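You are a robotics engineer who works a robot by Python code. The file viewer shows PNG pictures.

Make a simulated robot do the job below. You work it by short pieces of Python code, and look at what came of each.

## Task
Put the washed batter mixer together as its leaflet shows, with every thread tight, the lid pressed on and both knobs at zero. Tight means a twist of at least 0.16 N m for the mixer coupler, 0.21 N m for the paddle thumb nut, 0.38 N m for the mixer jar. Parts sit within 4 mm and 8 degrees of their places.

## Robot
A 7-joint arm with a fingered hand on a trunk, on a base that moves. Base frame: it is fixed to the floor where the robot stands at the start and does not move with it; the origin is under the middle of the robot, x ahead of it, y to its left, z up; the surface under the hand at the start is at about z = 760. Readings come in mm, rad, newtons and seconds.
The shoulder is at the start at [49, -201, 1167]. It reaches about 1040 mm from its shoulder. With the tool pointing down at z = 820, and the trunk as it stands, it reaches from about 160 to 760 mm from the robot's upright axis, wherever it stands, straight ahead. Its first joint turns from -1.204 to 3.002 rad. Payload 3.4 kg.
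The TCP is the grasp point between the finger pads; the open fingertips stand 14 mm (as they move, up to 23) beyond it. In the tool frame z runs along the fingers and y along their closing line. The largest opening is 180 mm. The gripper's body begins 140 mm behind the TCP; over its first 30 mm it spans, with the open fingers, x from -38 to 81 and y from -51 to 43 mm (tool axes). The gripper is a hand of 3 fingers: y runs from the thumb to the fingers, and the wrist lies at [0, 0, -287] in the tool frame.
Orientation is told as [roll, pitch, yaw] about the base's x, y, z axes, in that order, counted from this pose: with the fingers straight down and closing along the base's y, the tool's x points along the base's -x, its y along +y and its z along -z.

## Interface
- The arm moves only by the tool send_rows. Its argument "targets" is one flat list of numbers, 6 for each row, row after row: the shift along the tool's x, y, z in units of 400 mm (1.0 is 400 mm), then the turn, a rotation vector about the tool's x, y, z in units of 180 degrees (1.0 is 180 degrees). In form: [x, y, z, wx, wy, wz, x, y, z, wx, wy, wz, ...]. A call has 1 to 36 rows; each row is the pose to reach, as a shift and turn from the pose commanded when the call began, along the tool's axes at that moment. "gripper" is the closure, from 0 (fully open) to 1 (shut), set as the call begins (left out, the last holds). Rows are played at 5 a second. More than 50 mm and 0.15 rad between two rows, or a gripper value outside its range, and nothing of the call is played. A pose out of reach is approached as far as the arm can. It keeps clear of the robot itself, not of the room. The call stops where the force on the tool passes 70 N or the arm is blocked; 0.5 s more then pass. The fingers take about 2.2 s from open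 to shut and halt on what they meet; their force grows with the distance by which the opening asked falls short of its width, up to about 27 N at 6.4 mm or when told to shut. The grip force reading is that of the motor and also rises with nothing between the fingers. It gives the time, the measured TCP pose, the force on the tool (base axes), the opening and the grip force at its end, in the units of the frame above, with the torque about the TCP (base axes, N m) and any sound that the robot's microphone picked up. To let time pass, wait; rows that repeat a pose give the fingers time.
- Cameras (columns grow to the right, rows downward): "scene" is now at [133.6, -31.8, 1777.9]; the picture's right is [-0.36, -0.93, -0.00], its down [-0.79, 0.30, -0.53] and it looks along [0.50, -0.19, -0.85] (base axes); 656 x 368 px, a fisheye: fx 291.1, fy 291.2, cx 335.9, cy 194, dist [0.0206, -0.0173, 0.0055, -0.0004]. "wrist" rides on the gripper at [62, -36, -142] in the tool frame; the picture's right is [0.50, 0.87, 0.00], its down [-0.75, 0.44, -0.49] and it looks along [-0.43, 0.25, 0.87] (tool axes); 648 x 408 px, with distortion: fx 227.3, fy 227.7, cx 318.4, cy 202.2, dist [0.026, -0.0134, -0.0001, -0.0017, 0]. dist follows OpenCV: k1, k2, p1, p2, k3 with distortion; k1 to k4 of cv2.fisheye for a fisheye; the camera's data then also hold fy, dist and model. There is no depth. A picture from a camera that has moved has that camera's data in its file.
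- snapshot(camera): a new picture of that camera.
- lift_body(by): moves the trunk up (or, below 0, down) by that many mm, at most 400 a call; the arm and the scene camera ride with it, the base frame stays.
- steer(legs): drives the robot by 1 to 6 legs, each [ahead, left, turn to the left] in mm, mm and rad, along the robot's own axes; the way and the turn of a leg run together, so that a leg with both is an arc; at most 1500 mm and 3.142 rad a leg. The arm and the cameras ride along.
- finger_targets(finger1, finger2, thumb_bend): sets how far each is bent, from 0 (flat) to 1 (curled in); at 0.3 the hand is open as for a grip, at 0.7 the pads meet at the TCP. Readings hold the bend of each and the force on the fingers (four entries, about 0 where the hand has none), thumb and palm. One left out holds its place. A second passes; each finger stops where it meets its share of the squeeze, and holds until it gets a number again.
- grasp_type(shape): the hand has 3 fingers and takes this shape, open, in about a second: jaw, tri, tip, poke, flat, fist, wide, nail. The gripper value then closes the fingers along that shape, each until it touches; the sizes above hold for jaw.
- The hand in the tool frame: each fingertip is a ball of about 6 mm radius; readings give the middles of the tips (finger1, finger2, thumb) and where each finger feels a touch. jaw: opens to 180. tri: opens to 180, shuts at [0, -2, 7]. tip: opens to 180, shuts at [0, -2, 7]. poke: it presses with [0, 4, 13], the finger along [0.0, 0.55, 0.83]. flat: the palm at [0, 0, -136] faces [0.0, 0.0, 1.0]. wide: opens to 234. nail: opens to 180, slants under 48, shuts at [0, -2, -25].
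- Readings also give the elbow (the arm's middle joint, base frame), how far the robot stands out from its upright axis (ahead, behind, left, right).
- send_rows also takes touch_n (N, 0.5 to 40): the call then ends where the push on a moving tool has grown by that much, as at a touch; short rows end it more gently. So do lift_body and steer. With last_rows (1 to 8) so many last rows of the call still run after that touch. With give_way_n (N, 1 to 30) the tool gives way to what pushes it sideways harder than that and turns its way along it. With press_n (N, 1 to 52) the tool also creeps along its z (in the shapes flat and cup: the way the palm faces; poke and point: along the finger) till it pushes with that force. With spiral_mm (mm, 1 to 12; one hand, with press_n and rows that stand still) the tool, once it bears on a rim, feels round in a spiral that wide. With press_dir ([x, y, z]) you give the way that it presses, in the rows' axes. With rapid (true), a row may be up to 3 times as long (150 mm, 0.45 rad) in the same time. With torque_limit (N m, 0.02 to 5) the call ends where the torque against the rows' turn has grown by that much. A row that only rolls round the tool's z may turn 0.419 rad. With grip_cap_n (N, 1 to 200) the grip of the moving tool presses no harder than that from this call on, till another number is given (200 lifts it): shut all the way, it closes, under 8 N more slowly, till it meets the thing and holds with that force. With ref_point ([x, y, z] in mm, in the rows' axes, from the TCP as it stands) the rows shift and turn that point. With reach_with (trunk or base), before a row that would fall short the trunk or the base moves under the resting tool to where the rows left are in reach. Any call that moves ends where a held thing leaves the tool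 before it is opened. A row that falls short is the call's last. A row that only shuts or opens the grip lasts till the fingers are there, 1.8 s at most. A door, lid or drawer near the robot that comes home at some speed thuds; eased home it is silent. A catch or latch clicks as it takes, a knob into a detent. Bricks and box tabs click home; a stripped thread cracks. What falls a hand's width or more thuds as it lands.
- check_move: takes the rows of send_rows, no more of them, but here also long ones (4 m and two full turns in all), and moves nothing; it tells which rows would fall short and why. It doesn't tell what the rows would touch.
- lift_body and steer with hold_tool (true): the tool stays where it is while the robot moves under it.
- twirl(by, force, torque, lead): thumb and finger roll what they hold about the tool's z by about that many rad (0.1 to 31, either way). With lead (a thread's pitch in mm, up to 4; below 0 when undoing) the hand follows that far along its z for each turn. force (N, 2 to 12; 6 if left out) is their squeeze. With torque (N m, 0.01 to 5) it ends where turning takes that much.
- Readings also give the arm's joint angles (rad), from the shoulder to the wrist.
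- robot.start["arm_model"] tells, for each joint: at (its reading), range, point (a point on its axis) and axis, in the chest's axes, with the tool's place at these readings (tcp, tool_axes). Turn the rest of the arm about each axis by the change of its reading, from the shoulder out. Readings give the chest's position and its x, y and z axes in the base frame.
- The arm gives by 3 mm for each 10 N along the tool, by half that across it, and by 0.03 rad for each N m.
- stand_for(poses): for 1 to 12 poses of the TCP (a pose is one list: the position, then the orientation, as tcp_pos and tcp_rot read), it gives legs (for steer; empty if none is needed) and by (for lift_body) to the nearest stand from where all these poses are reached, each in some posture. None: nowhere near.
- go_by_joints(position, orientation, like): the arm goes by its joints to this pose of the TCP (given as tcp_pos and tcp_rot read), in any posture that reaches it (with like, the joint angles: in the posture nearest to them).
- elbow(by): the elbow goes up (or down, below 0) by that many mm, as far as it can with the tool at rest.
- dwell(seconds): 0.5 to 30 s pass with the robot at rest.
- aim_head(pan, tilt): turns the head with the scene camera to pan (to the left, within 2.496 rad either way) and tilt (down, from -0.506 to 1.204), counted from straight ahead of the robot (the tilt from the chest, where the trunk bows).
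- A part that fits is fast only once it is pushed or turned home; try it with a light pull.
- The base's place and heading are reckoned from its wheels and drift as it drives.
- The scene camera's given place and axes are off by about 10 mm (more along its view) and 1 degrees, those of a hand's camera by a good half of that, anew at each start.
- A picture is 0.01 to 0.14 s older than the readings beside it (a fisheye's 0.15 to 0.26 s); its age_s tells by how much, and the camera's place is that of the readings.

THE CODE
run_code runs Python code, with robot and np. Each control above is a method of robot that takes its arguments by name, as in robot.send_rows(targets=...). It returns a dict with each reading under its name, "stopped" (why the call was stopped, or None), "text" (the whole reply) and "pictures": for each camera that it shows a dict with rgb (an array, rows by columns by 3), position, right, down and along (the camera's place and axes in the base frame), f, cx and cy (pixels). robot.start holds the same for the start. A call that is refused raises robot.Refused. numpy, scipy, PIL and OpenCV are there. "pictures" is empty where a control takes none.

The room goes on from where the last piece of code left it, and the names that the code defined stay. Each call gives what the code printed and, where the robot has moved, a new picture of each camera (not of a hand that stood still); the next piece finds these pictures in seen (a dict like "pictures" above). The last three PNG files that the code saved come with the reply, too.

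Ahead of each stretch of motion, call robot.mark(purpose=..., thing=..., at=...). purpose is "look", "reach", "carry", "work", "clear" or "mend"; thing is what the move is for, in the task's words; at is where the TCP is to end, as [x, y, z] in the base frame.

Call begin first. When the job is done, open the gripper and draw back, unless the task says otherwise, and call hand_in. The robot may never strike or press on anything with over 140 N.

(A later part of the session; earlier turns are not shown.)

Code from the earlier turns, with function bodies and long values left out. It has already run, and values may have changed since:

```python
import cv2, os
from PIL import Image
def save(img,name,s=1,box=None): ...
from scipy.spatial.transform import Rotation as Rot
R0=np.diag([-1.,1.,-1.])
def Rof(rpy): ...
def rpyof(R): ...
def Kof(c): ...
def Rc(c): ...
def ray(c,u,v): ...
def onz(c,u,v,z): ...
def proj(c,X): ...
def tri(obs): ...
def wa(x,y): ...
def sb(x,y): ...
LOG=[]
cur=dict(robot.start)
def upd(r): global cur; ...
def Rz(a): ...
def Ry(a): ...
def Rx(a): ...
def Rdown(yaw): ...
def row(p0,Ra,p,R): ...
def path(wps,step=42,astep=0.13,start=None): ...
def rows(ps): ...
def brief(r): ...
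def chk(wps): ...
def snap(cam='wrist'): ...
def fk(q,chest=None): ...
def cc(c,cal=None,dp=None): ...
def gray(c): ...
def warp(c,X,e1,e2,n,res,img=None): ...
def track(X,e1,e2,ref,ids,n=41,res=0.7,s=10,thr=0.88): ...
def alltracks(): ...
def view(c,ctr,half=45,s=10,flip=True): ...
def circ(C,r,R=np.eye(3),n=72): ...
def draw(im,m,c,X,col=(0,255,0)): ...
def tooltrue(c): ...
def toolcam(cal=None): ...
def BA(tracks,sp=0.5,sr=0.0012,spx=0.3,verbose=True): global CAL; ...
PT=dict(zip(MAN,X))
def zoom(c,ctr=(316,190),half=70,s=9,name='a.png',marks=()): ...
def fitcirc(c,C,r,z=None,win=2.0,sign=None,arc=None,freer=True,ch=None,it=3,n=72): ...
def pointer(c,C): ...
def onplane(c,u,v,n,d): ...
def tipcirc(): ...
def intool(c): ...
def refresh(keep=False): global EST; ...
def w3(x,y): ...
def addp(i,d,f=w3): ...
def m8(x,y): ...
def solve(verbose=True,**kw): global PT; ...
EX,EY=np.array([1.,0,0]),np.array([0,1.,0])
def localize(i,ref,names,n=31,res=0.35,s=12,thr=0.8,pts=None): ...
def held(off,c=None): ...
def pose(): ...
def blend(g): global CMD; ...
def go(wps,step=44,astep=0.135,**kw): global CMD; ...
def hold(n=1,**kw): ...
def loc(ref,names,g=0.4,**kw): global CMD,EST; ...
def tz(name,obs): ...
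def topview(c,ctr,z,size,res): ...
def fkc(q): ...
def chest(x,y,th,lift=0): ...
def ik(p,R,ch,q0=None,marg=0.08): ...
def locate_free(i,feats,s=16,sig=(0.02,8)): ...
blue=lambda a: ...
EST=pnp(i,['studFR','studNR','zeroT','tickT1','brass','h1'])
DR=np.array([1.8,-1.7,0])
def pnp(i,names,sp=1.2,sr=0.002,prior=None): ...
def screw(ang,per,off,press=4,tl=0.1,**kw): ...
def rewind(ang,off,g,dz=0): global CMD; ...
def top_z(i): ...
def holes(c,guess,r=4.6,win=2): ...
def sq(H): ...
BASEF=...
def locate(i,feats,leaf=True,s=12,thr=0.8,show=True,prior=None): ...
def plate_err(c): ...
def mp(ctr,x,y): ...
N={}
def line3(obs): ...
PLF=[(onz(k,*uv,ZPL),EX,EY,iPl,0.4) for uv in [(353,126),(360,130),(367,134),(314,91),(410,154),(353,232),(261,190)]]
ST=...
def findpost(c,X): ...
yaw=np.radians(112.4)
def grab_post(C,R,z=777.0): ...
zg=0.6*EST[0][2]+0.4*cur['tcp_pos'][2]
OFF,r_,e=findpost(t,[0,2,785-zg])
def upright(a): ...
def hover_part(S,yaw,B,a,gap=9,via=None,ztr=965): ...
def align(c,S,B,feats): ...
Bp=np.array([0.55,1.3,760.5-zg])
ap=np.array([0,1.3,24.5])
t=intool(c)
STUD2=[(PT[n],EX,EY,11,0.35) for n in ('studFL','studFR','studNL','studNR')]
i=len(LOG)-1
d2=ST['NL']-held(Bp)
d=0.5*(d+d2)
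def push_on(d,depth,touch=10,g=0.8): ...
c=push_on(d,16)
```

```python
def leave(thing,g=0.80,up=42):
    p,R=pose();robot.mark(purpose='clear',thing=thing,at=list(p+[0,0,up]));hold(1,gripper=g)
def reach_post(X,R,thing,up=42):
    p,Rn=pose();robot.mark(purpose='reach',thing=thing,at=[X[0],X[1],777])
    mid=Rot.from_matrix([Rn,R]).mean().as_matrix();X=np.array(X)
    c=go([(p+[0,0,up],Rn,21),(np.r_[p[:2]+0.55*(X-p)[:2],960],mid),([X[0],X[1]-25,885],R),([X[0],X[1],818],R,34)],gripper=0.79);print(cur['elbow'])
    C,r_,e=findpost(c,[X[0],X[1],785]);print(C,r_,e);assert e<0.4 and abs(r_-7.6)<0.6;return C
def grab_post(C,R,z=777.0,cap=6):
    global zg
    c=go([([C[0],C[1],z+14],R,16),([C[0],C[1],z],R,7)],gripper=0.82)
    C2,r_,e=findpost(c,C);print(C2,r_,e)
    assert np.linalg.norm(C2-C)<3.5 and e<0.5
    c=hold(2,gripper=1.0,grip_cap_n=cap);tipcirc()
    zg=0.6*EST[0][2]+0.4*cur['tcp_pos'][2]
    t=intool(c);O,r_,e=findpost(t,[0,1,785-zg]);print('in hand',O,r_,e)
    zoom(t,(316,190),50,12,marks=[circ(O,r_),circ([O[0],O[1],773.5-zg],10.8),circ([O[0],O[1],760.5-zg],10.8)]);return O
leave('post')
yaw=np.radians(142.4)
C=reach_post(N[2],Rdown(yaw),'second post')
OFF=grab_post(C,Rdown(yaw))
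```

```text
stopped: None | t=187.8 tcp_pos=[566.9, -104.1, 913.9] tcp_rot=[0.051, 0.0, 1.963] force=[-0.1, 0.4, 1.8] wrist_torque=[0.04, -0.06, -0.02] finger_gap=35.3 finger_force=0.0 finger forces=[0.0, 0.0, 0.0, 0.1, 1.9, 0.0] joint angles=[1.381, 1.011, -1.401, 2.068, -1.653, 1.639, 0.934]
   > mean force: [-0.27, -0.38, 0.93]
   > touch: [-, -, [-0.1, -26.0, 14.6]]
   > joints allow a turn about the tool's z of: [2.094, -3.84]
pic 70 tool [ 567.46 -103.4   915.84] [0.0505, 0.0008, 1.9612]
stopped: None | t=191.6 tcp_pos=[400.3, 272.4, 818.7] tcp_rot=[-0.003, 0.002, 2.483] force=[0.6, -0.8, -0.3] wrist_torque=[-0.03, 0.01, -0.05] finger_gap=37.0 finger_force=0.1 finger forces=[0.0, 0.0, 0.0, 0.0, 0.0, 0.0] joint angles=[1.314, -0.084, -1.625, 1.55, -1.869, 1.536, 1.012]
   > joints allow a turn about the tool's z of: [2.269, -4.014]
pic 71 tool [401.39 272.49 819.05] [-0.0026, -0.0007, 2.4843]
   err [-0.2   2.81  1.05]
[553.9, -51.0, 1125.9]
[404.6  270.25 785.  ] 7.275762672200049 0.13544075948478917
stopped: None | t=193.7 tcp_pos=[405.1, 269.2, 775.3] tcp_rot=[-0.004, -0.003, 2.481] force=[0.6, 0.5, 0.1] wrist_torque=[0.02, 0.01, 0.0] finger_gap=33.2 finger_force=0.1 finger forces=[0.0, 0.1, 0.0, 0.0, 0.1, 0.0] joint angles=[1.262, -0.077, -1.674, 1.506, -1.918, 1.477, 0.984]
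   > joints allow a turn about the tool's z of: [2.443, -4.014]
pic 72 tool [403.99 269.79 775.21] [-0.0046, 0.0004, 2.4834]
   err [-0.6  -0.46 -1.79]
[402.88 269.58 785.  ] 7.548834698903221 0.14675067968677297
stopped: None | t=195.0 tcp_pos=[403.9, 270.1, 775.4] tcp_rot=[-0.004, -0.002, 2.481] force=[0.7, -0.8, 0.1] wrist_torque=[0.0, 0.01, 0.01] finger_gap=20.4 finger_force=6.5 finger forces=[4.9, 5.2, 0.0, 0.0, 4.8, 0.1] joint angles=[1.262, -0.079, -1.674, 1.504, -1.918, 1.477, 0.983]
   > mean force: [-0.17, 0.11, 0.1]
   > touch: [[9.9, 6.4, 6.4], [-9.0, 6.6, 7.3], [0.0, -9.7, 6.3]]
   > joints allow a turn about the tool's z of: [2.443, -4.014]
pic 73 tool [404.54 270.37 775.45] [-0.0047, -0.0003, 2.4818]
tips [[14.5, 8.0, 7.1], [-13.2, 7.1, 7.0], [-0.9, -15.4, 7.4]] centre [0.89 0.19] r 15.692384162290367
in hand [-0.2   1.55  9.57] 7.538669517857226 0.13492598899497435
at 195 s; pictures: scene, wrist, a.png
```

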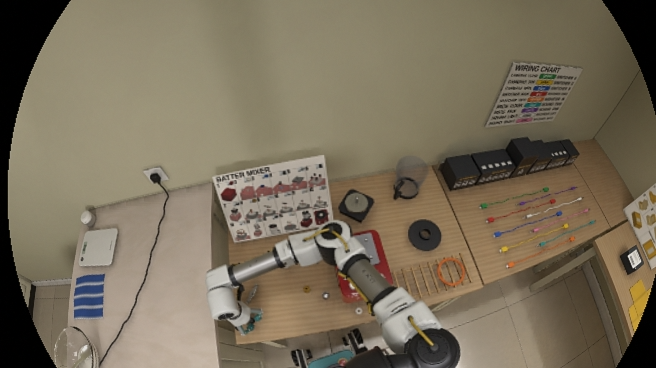

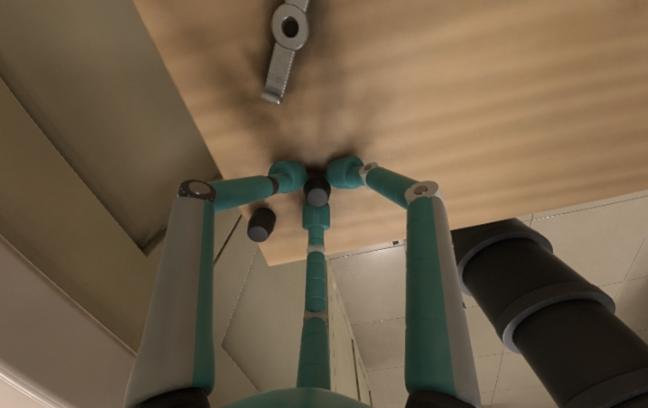

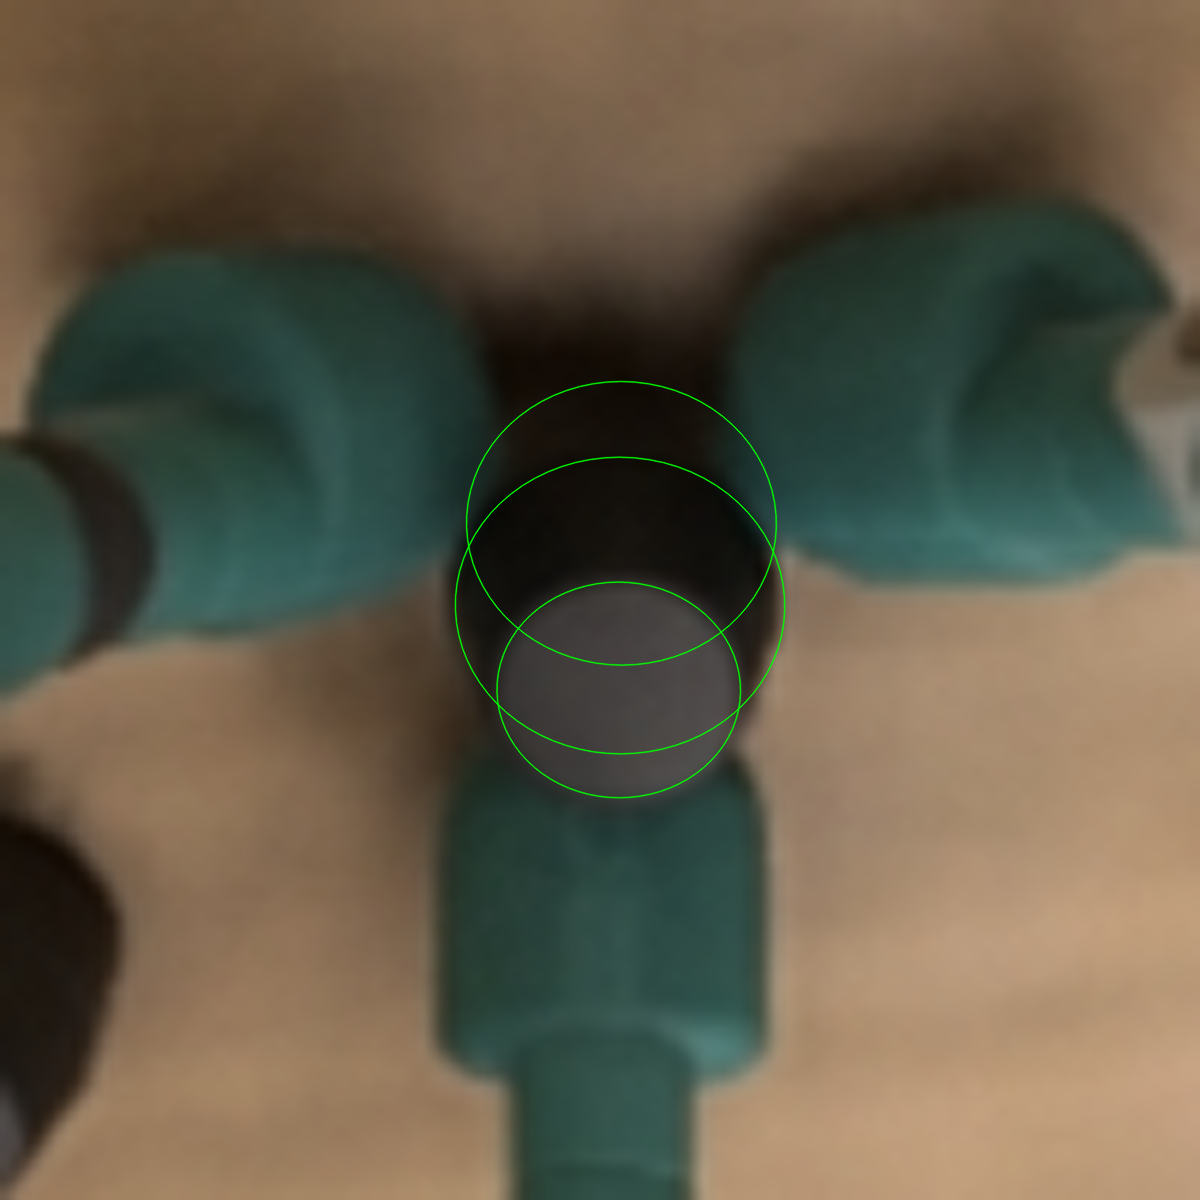

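```python
Bp=np.array([-0.25,0.7,760.5-zg]);ap=np.array([0,0.3,24.5])
robot.mark(purpose='carry',thing='second post',at=[631,-97,914])
c=hover_part(ST['FL'],yaw,Bp,ap,ztr=968)
t=intool(c);print(findpost(t,OFF))
STUD3=[(PT[n],EX,EY,68,0.35) for n in ('studFL','studFR','studNR','motor','zeroT','zeroS','tickT1','tickS1','tickS2')]
d=align(c,ST['FL'],Bp,STUD3+PLF);print(d);save(c['rgb'],'a.png',3)
```

```text
stopped: None | t=198.7 tcp_pos=[630.5, -97.8, 932.4] tcp_rot=[0.013, 0.003, 2.484] force=[-0.3, 0.3, 0.1] wrist_torque=[-0.01, 0.0, -0.02] finger_gap=20.7 finger_force=5.9 finger forces=[5.1, 5.1, 0.0, 0.0, 4.8, 0.0] joint angles=[1.463, 0.976, -1.424, 1.915, -1.644, 1.635, 0.295]
   > touch: [[9.7, 6.1, 6.9], [-8.8, 5.9, 6.8], [0.8, -11.5, 5.9]]
   > joints allow a turn about the tool's z of: [2.618, -3.142]
pic 74 tool [631.42 -98.61 932.08] [0.0112, 0.0022, 2.4845]
   err [-0.11 -1.99 -3.35]
(array([0.14, 1.16, 9.57]), np.float64(7.456219548032298), np.float64(0.14865279267809559))
locate 10 4 [-0.22  0.1   0.01] [-0.9   2.01  1.64] [0.9 0.4 0.7 0.4 0.4 0.4 1.  0.9 0.8 1. ]
bottom [630.18 -97.53 918.8 ] target [629.39 -95.77 911.5 ]
[-0.79  1.75 -7.3 ]
at 199 s; pictures: scene, wrist, a.png
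```

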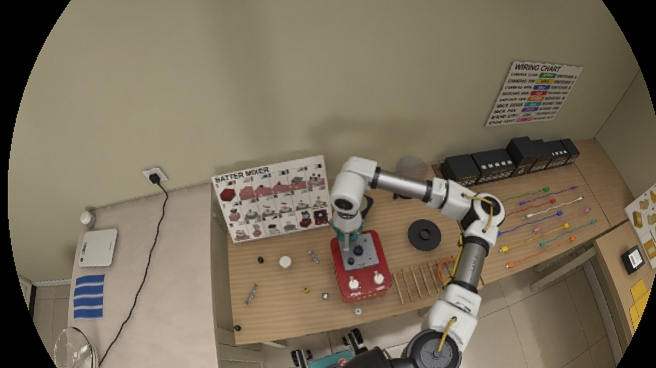

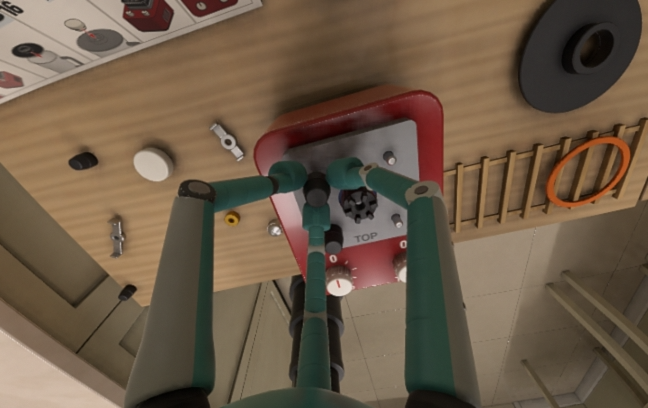

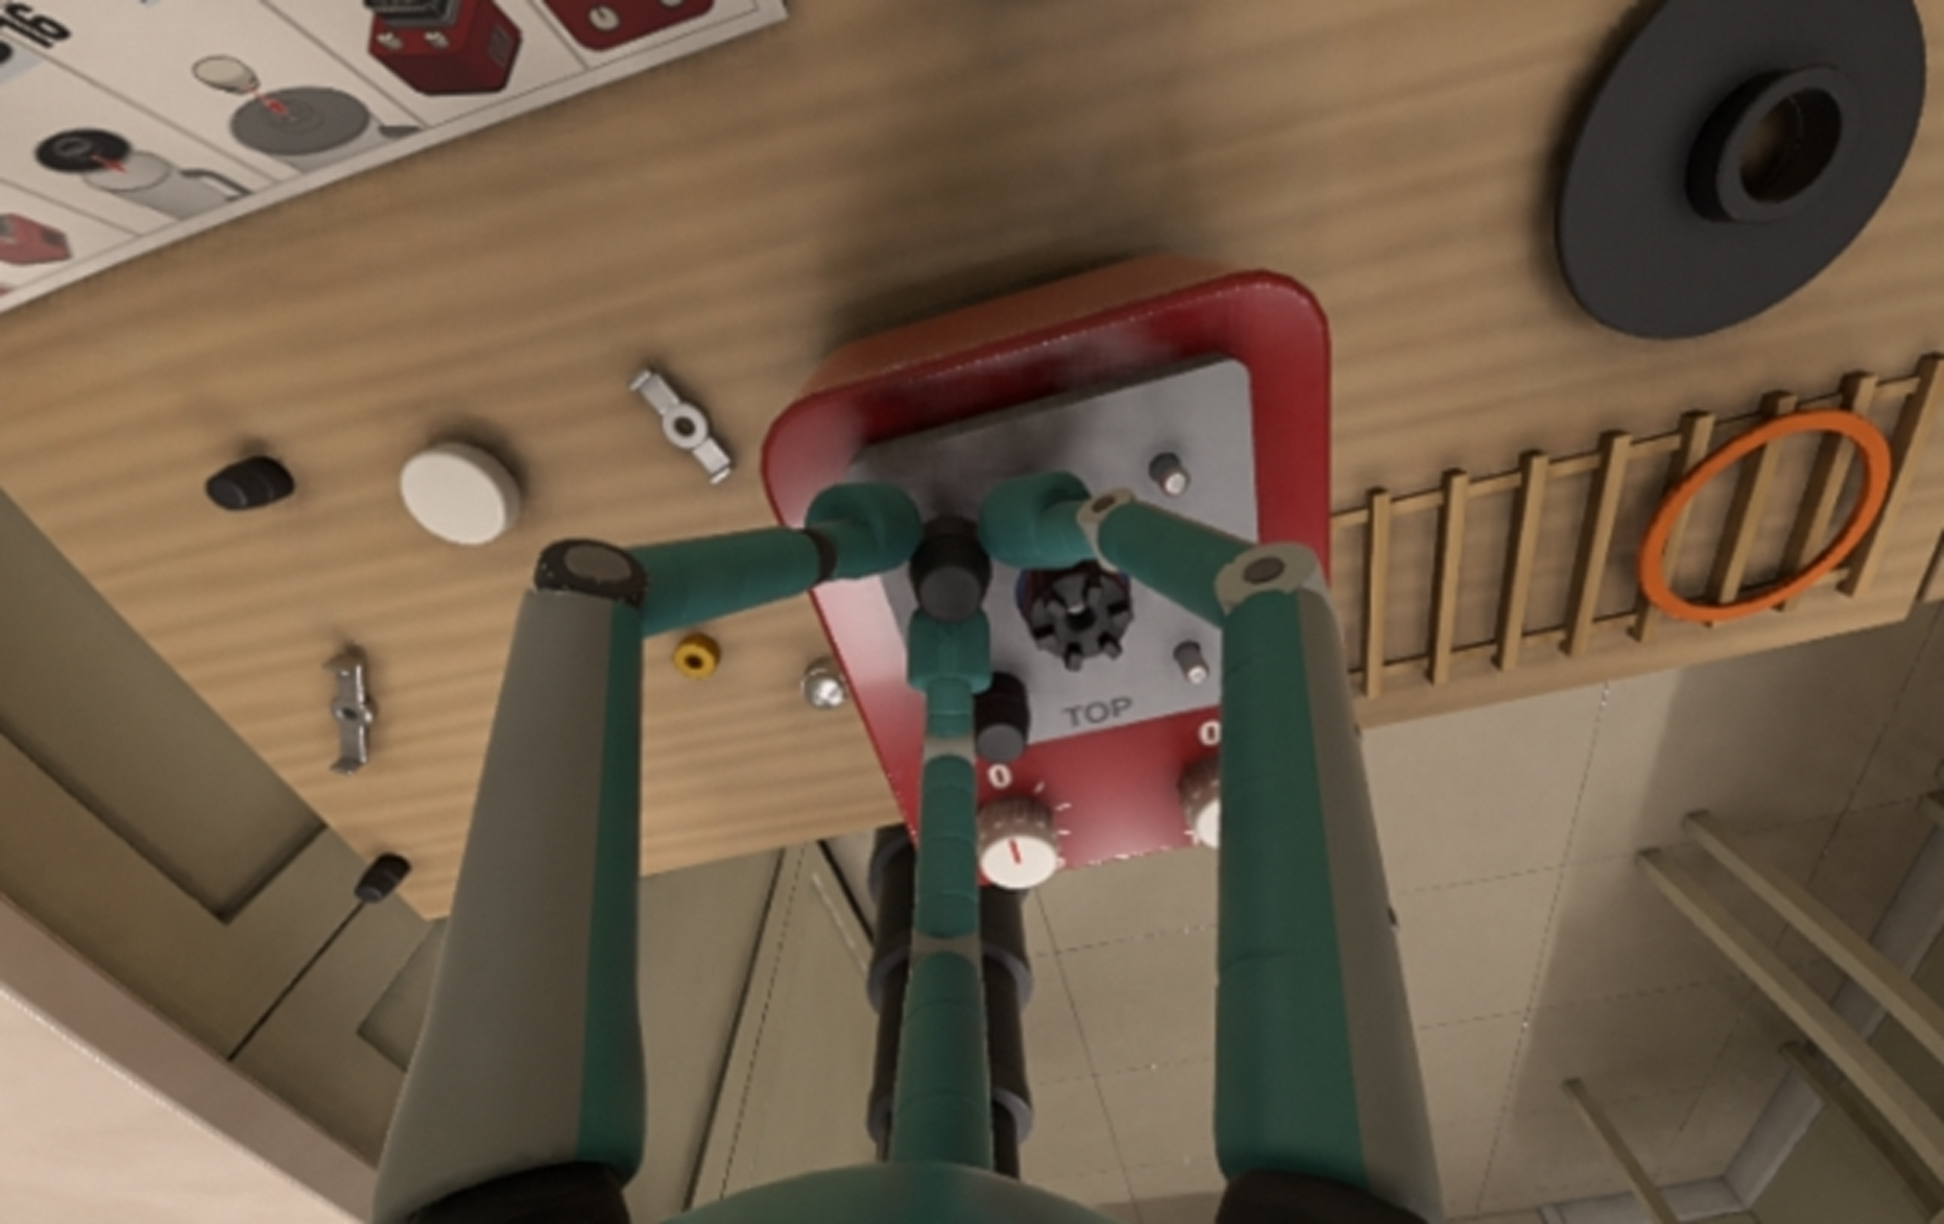

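```python
i=len(LOG)-1
addp(i,{'studFR':(1176,481),'studNR':(1198,676),'zeroT':(1210,733),'zeroS':(1000,776),'brass':(695,661),'padS':(683,426),'cap':(455,496)})
pnp(i,['studFR','studNR','zeroT','zeroS','brass','padS']);d2=ST['FL']-held(Bp);print(d2)
d=0.5*(d+d2)
robot.mark(purpose='work',thing='second post',at=[631,-97,913])
c=push_on(d,15.5,touch=8,g=0.75);print(held(Bp)-DR);tipcirc();zoom(c,(316,190),50,12)
```

```text
pnp [-0.02 -0.01 -0.09] [-2.43  1.56  1.04] {'studFR': [0.1, 0.5], 'studNR': [-0.3, -1.2], 'zeroT': [0.4, -0.0], 'zeroS': [-0.1, 0.3], 'brass': [-0.1, 0.1], 'padS': [0.1, -0.7]}
[ 0.7   2.14 -6.7 ]
stopped: None | t=200.6 tcp_pos=[632.4, -96.0, 912.6] tcp_rot=[0.011, 0.003, 2.484] force=[-1.3, -1.0, 3.5] wrist_torque=[0.02, 0.01, 0.02] finger_gap=21.2 finger_force=6.3 finger forces=[5.8, 7.1, 0.1, 0.1, 4.5, 0.0] joint angles=[1.431, 0.969, -1.436, 1.904, -1.674, 1.604, 0.293]
   > touch: [[10.2, 5.7, 6.3], [-9.5, 5.7, 8.2], [-0.5, -10.0, 6.0]]
   > joints allow a turn about the tool's z of: [2.618, -3.142]
pic 75 tool [632.09 -94.91 913.59] [0.0109, 0.0018, 2.4853]
   err [0.63 0.95 1.84]
[629.98 -94.06 898.67]
tips [[13.2, 8.3, 5.8], [-12.9, 7.8, 7.5], [-0.3, -14.5, 5.8]] centre [0.29 0.55] r 15.05684771518715
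at 201 s; pictures: scene, wrist, a.png
```

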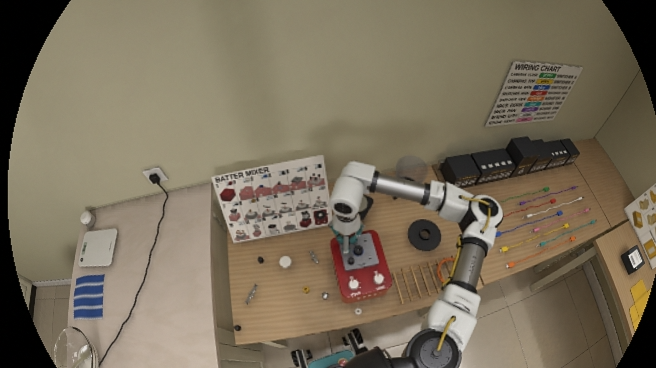

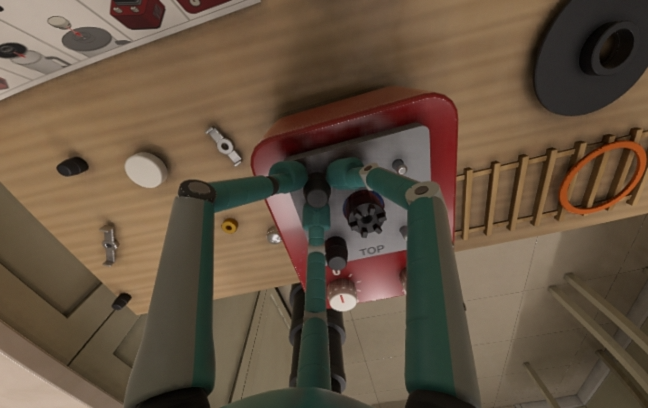

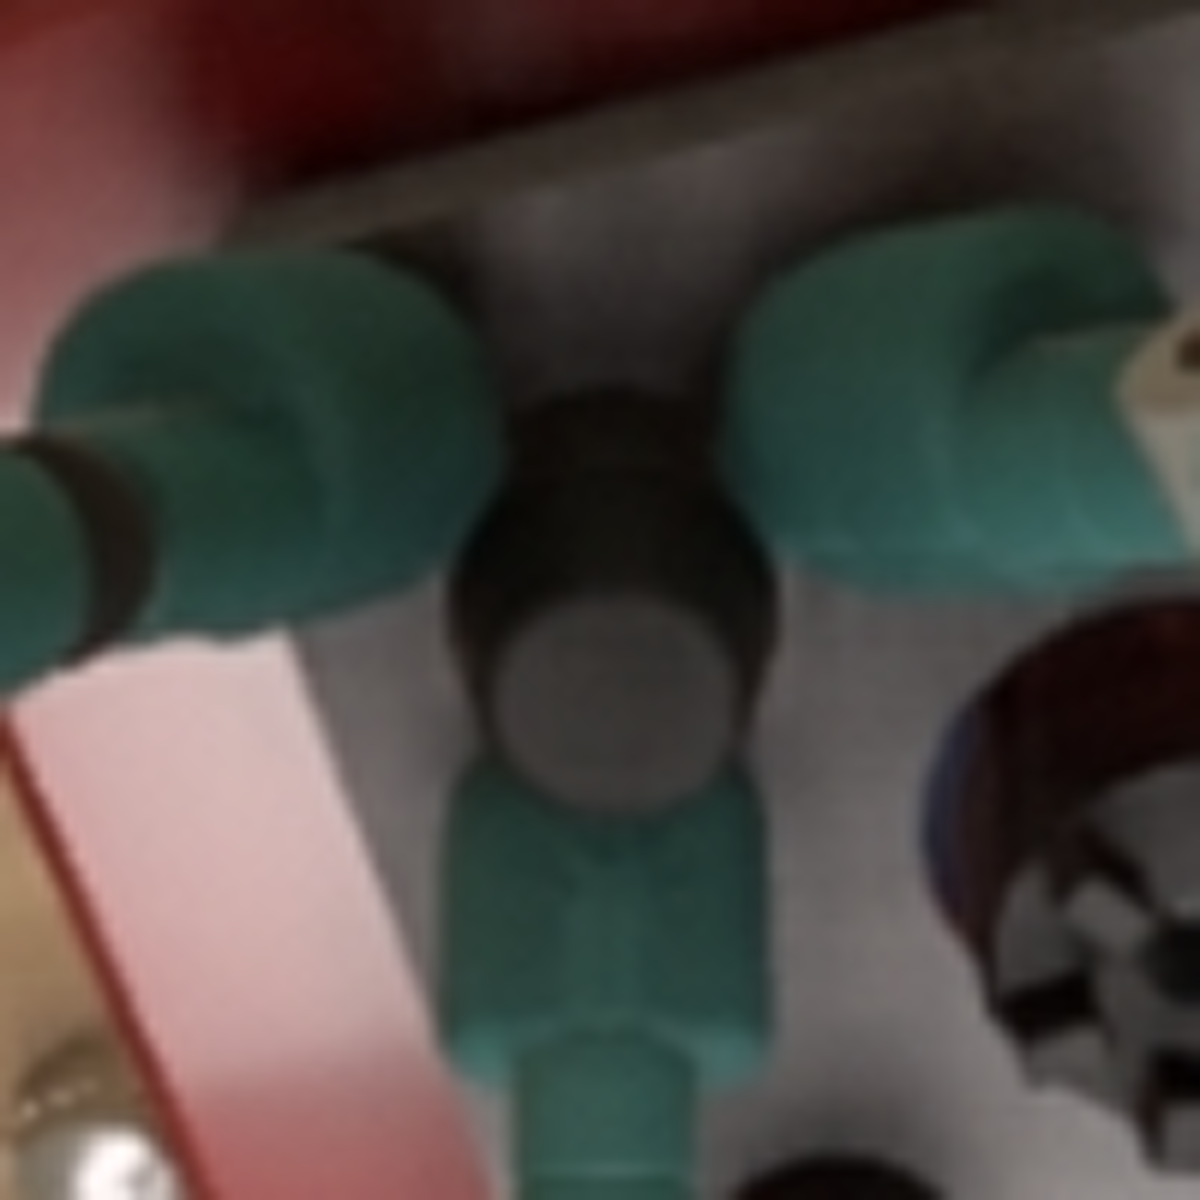

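```python
c=hold(4,press_n=9,grip_cap_n=12);print(held(Bp)-DR);tipcirc();zoom(c,(316,190),50,12)
```

```text
stopped: None | t=201.6 tcp_pos=[632.0, -95.6, 912.1] tcp_rot=[0.011, 0.003, 2.484] force=[-1.9, -0.7, 8.8] wrist_torque=[-0.03, 0.07, -0.02] finger_gap=21.0 finger_force=11.8 finger forces=[12.2, 15.5, 0.0, 0.0, 10.5, 0.0] joint angles=[1.429, 0.969, -1.436, 1.904, -1.676, 1.602, 0.291]
   > mean force: [-1.85, -1.1, 7.09]
   > touch: [[10.4, 6.4, 6.0], [-10.5, 7.9, 7.3], [0.4, -10.9, 6.4]]
   > joints allow a turn about the tool's z of: [2.618, -3.142]
   > heard: snap
pic 76 tool [631.72 -94.6  913.09] [0.0097, 0.0011, 2.4851]
[629.62 -93.73 898.16]
tips [[13.2, 8.3, 5.8], [-12.3, 7.9, 5.7], [0.0, -13.2, 6.6]] centre [0.56 1.26] r 14.470675039636266
at 202 s; pictures: scene, wrist, a.png
```

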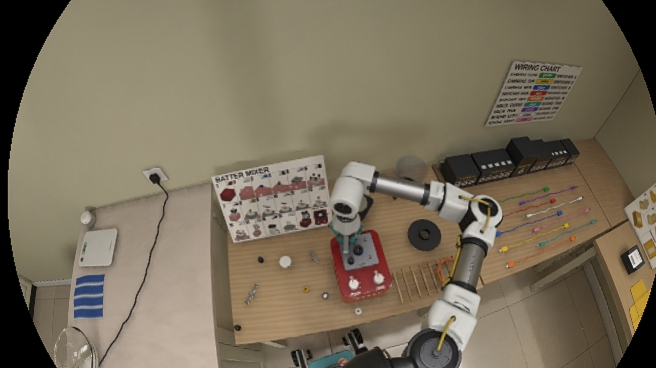

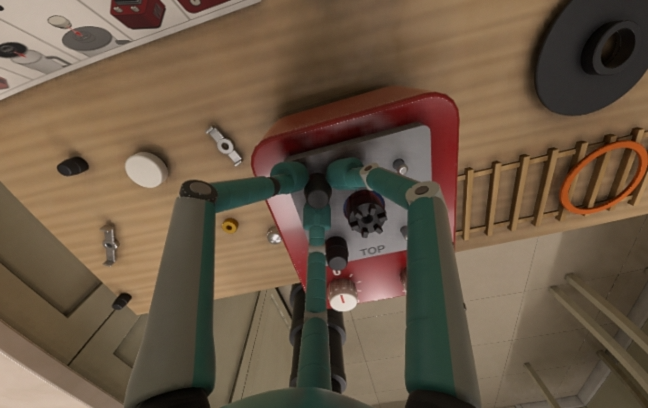

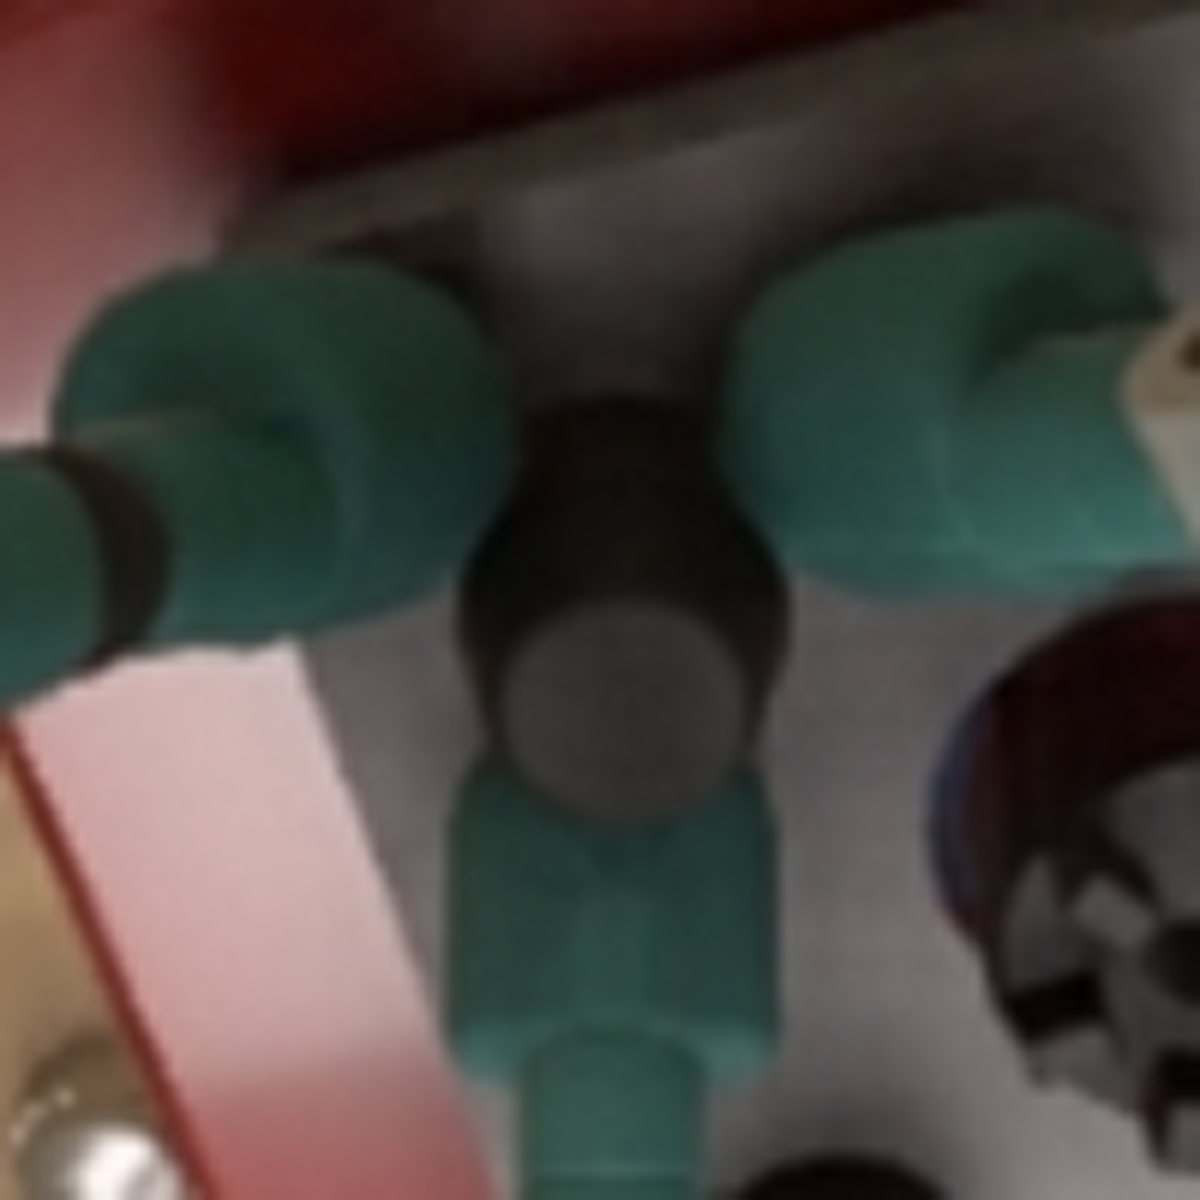

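```python
def lines_at(i):
    k=cc(LOG[i]);im=cv2.resize(LOG[i]['rgb'],None,fx=2,fy=2,interpolation=cv2.INTER_CUBIC);m=lambda uv:(uv+.5)*2-.5
    for y0,z,col in [(365,902,(0,255,0)),(365,868,(255,0,0))]:
        X=np.array([[x,y0+(x-376)*0.13,z] for x in np.arange(100,900,10.)]);uv=proj(k,X);Y=(X-k['position'])@Rc(k)
        ok=(Y[:,2]>20)&(np.hypot(Y[:,0],Y[:,1])/Y[:,2]<1.7);draw(im,m,k,X[ok],col)
    return im
Image.fromarray(np.vstack([np.hstack([lines_at(73)[200:,:700],lines_at(71)[200:,:700]]),np.hstack([lines_at(23)[200:,:700],lines_at(35)[200:,:700]])])).save('a.png')
```

```text
Traceback (most recent call last):
  File "code78", line 8, in <module>
    Image.fromarray(np.vstack([np.hstack([lines_at(73)[200:,:700],lines_at(71)[200:,:700]]),np.hstack([lines_at(23)[200:,:700],lines_at(35)[200:,:700]])])).save('a.png')
                                                                                                                               ~~~~~~~~^^^^
  File "code78", line 6, in lines_at
    ok=(Y[:,2]>20)&(np.hypot(Y[:,0],Y[:,1])/Y[:,2]<1.7);draw(im,m,k,X[ok],col)
                                                        ~~~~^^^^^^^^^^^^^^^^^^
  File "code14", line 17, in draw
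    cv2.polylines(im,[np.round(m(proj(c,X))*16).astype(np.int32)],False,col,1,cv2.LINE_AA,4)
                                 ~~~~^^^^^
  File "code2", line 18, in proj
    else: p=cv2.projectPoints(Y,np.zeros(3),np.zeros(3),Kof(c),np.array(c['dist']))[0][:,0]
            ~~~~~~~~~~~~~~~~~~~~~~~~~~~~~~~~~~~~~~~~~~~~~~~~~~~~~~~~~~~~~~~~~~~~~~~~~~^^^^^
TypeError: 'NoneType' object is not subscriptable
at 202 s; pictures: none, as the robot has not moved
```

```python
def lines_at(i,L=((365,902,(0,255,0)),(365,868,(255,0,0)))):
    k=cc(LOG[i]);im=cv2.resize(LOG[i]['rgb'],None,fx=2,fy=2,interpolation=cv2.INTER_CUBIC);m=lambda uv:(uv+.5)*2-.5
    for y0,z,col in L:
        X=np.array([[x,y0+(x-376)*0.13,z] for x in np.arange(100,900,10.)]);Y=(X-k['position'])@Rc(k)
        ok=(Y[:,2]>10)&(np.hypot(Y[:,0],Y[:,1])/Y[:,2]<1.8)
        if ok.sum()>1: draw(im,m,k,X[ok],col)
    return im
Image.fromarray(np.vstack([np.hstack([lines_at(73)[200:,:700],lines_at(71)[200:,:700]]),np.hstack([lines_at(23)[200:,:700],lines_at(74)[200:,:700]])])).save('a.png')
```

```text
at 202 s; pictures: a.png
```

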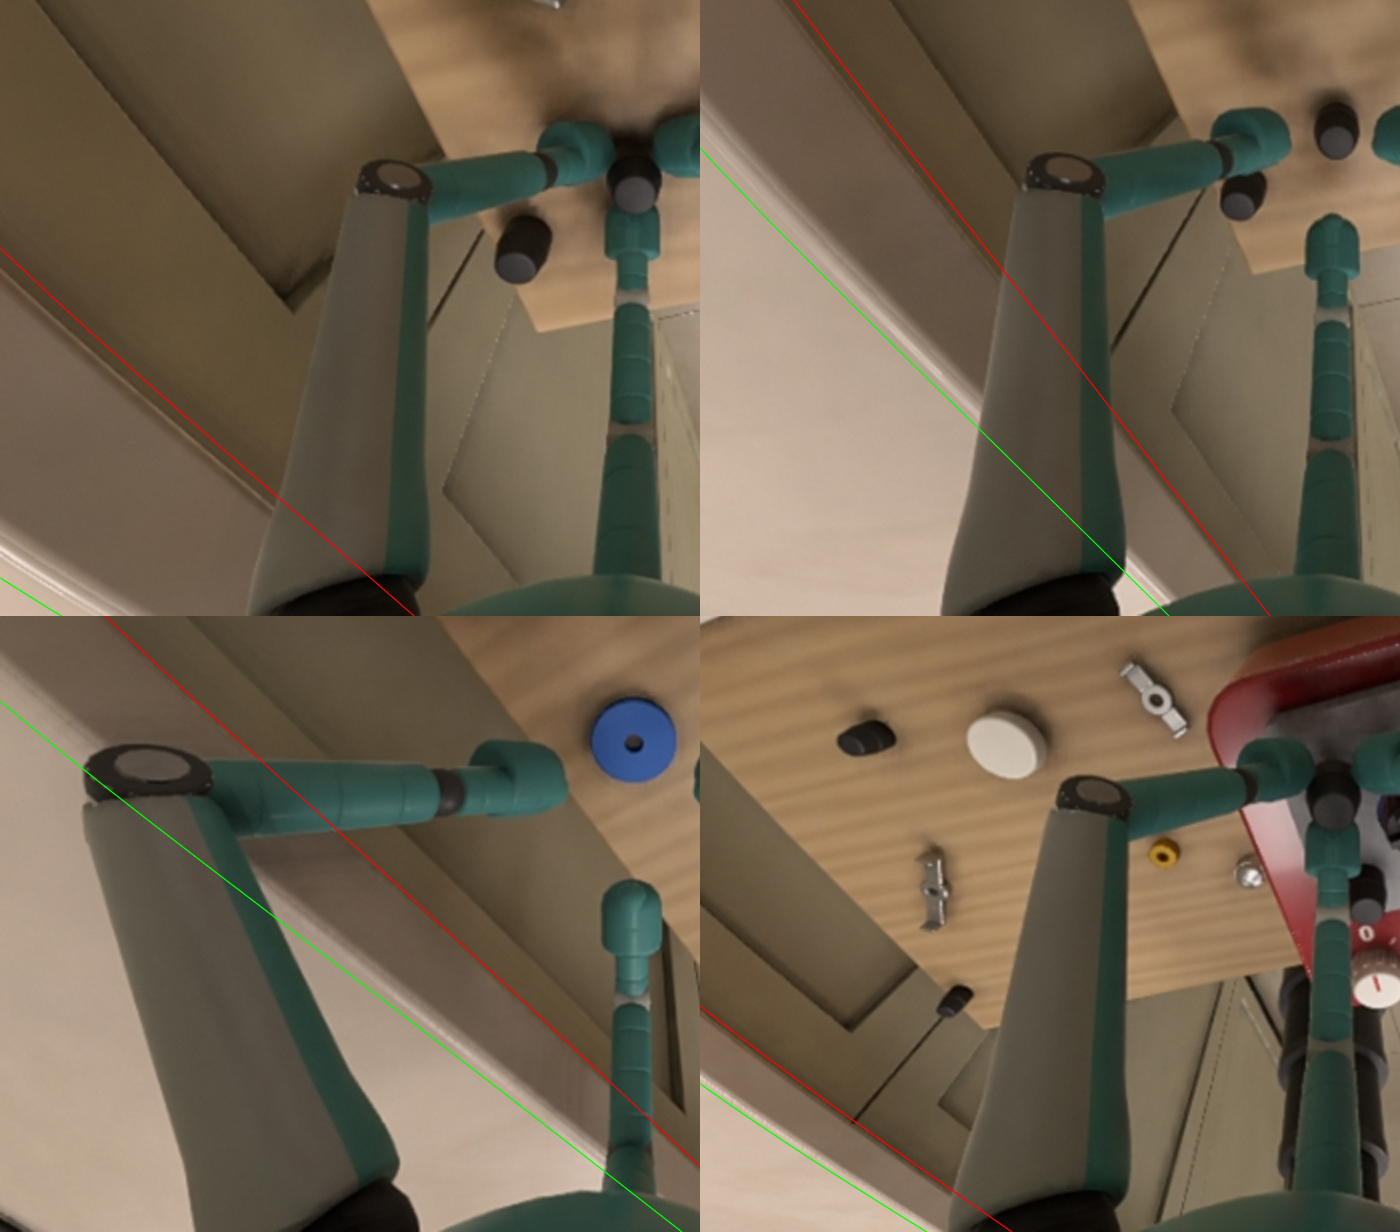

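```python
leave('second post')
away=np.array([np.cos(np.radians(277.3)),np.sin(np.radians(277.3)),0])
Rt=Rot.from_rotvec(np.cross([0,0,1],away)*np.radians(9)).as_matrix();R1=Rt@Rdown(np.radians(127.3));print(R1[:,2])
X=np.array([377.3,321.3,785]);p,Rn=pose()
robot.mark(purpose='reach',thing='third post',at=[X[0],X[1],778])
c=go([(p+[0,0,45],Rn,23),([520,90,960],Rdown(2.35)),(X+away*60+[0,0,100],R1),(X+away*22+[0,0,38],R1,28)],gripper=0.80);print(cur['elbow'])
C,r_,e=findpost(c,X);print(C,r_,e);save(c['rgb'],'a.png',3)
```

```text
stopped: None | t=205.3 tcp_pos=[631.1, -95.7, 914.1] tcp_rot=[0.013, 0.003, 2.484] force=[-1.4, 0.3, 1.3] wrist_torque=[0.0, 0.01, 0.04] finger_gap=36.6 finger_force=0.0 finger forces=[0.8, 0.6, 0.1, 0.1, 0.1, 0.0] joint angles=[1.431, 0.965, -1.435, 1.904, -1.674, 1.607, 0.295]
   > mean force: [-0.27, -0.33, 1.24]
   > touch: [[23.1, 10.3, 14.9], [-22.6, 9.0, 14.5], -]
   > joints allow a turn about the tool's z of: [2.618, -3.142]
pic 77 tool [631.14 -95.5  914.36] [0.0112, 0.0024, 2.4853]
[-0.02  0.16 -0.99]
stopped: None | t=209.2 tcp_pos=[376.8, 298.9, 820.5] tcp_rot=[-0.075, -0.14, 2.229] force=[-0.4, -0.3, -0.4] wrist_torque=[-0.03, 0.01, -0.01] finger_gap=35.8 finger_force=0.0 finger forces=[0.1, 0.1, 0.0, 0.0, 0.0, 0.0] joint angles=[1.267, -0.061, -1.587, 1.627, -1.951, 1.443, 1.312]
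   > joints allow a turn about the tool's z of: [2.094, -4.363]
pic 78 tool [377.23 299.38 820.39] [-0.0759, -0.1403, 2.2319]
   err [-2.86 -0.1  -2.61]
[552.0, -59.7, 1111.2]
[377.49 319.67 785.  ] 6.708388781881086 0.2671560332716242
at 209 s; pictures: scene, wrist, a.png
```

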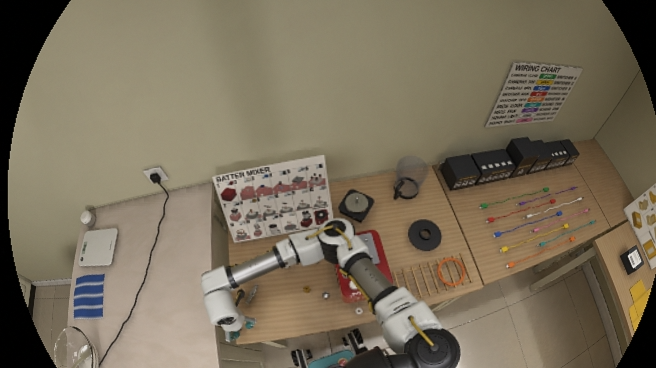

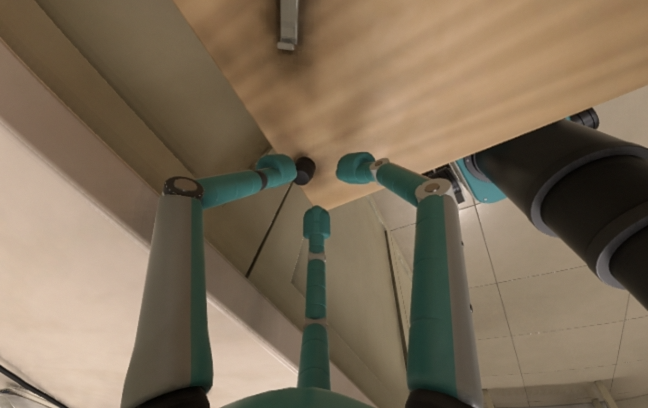

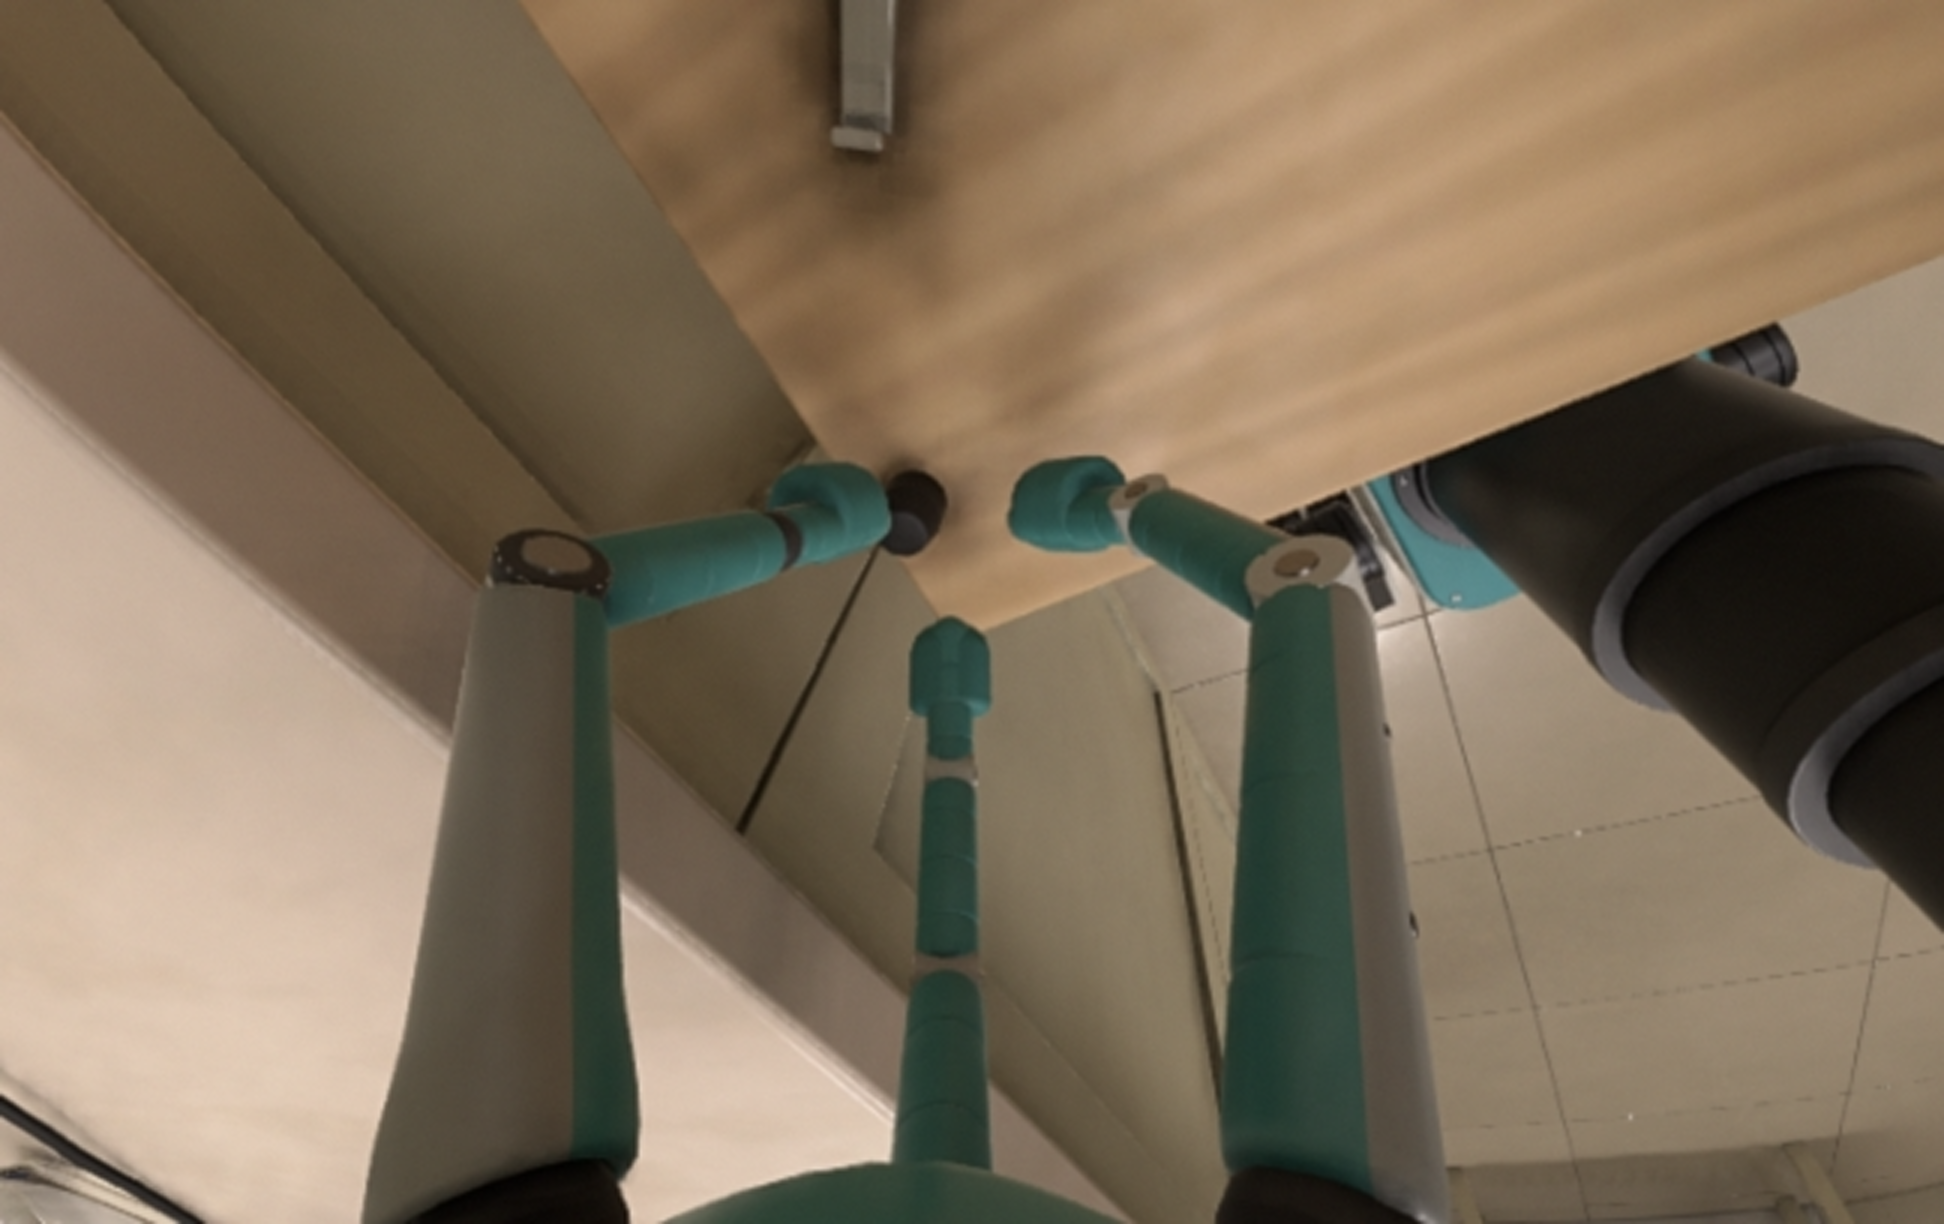

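```python
C=np.array([377.4,320.8,785]);P0=np.r_[C[:2],778.3]+away*1.1
c=go([(P0+away*6+[0,0,23],R1,9),(P0+away*1+[0,0,10],R1,5),(P0,R1,5)],touch_n=3,gripper=0.815)
C2,r_,e=findpost(c,C);print(C2,r_,e);zoom(c,(316,190),50,12,marks=[circ(C2,r_),circ([C2[0],C2[1],773.5],10.8),circ([C2[0],C2[1],760.5],10.8)])
print([EST[0]+EST[1]@np.array(t) for t in cur['fingertips']])
```

```text
stopped: stopped in row 9: the force on the tool changed by as much as was asked; the commanded pose now lies on the row's line, as far along as the tool got | t=212.2 tcp_pos=[376.3, 318.0, 777.4] tcp_rot=[-0.075, -0.14, 2.227] force=[0.1, -0.4, 0.7] wrist_torque=[0.02, -0.02, 0.02] finger_gap=32.6 finger_force=0.2 finger forces=[0.1, 0.0, 0.1, 0.0, 0.0, 0.1] joint angles=[1.211, -0.103, -1.632, 1.518, -1.998, 1.381, 1.269]
   > joints allow a turn about the tool's z of: [2.269, -4.363]
   > stopped in row 9: the force on the tool changed by as much as was asked; the commanded pose now lies on the row's line, as far along as the tool got
pic 79 tool [376.77 318.44 778.88] [-0.0748, -0.1387, 2.2315]
   err [-0.77 -1.27  0.58]
[376.71 321.11 785.  ] 7.54293120072058 0.1621923752320152
[array([380.41, 297.59, 768.12]), array([356.25, 327.83, 773.69]), array([395.36, 333.41, 772.24])]
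at 212 s; pictures: scene, wrist, a.png
```

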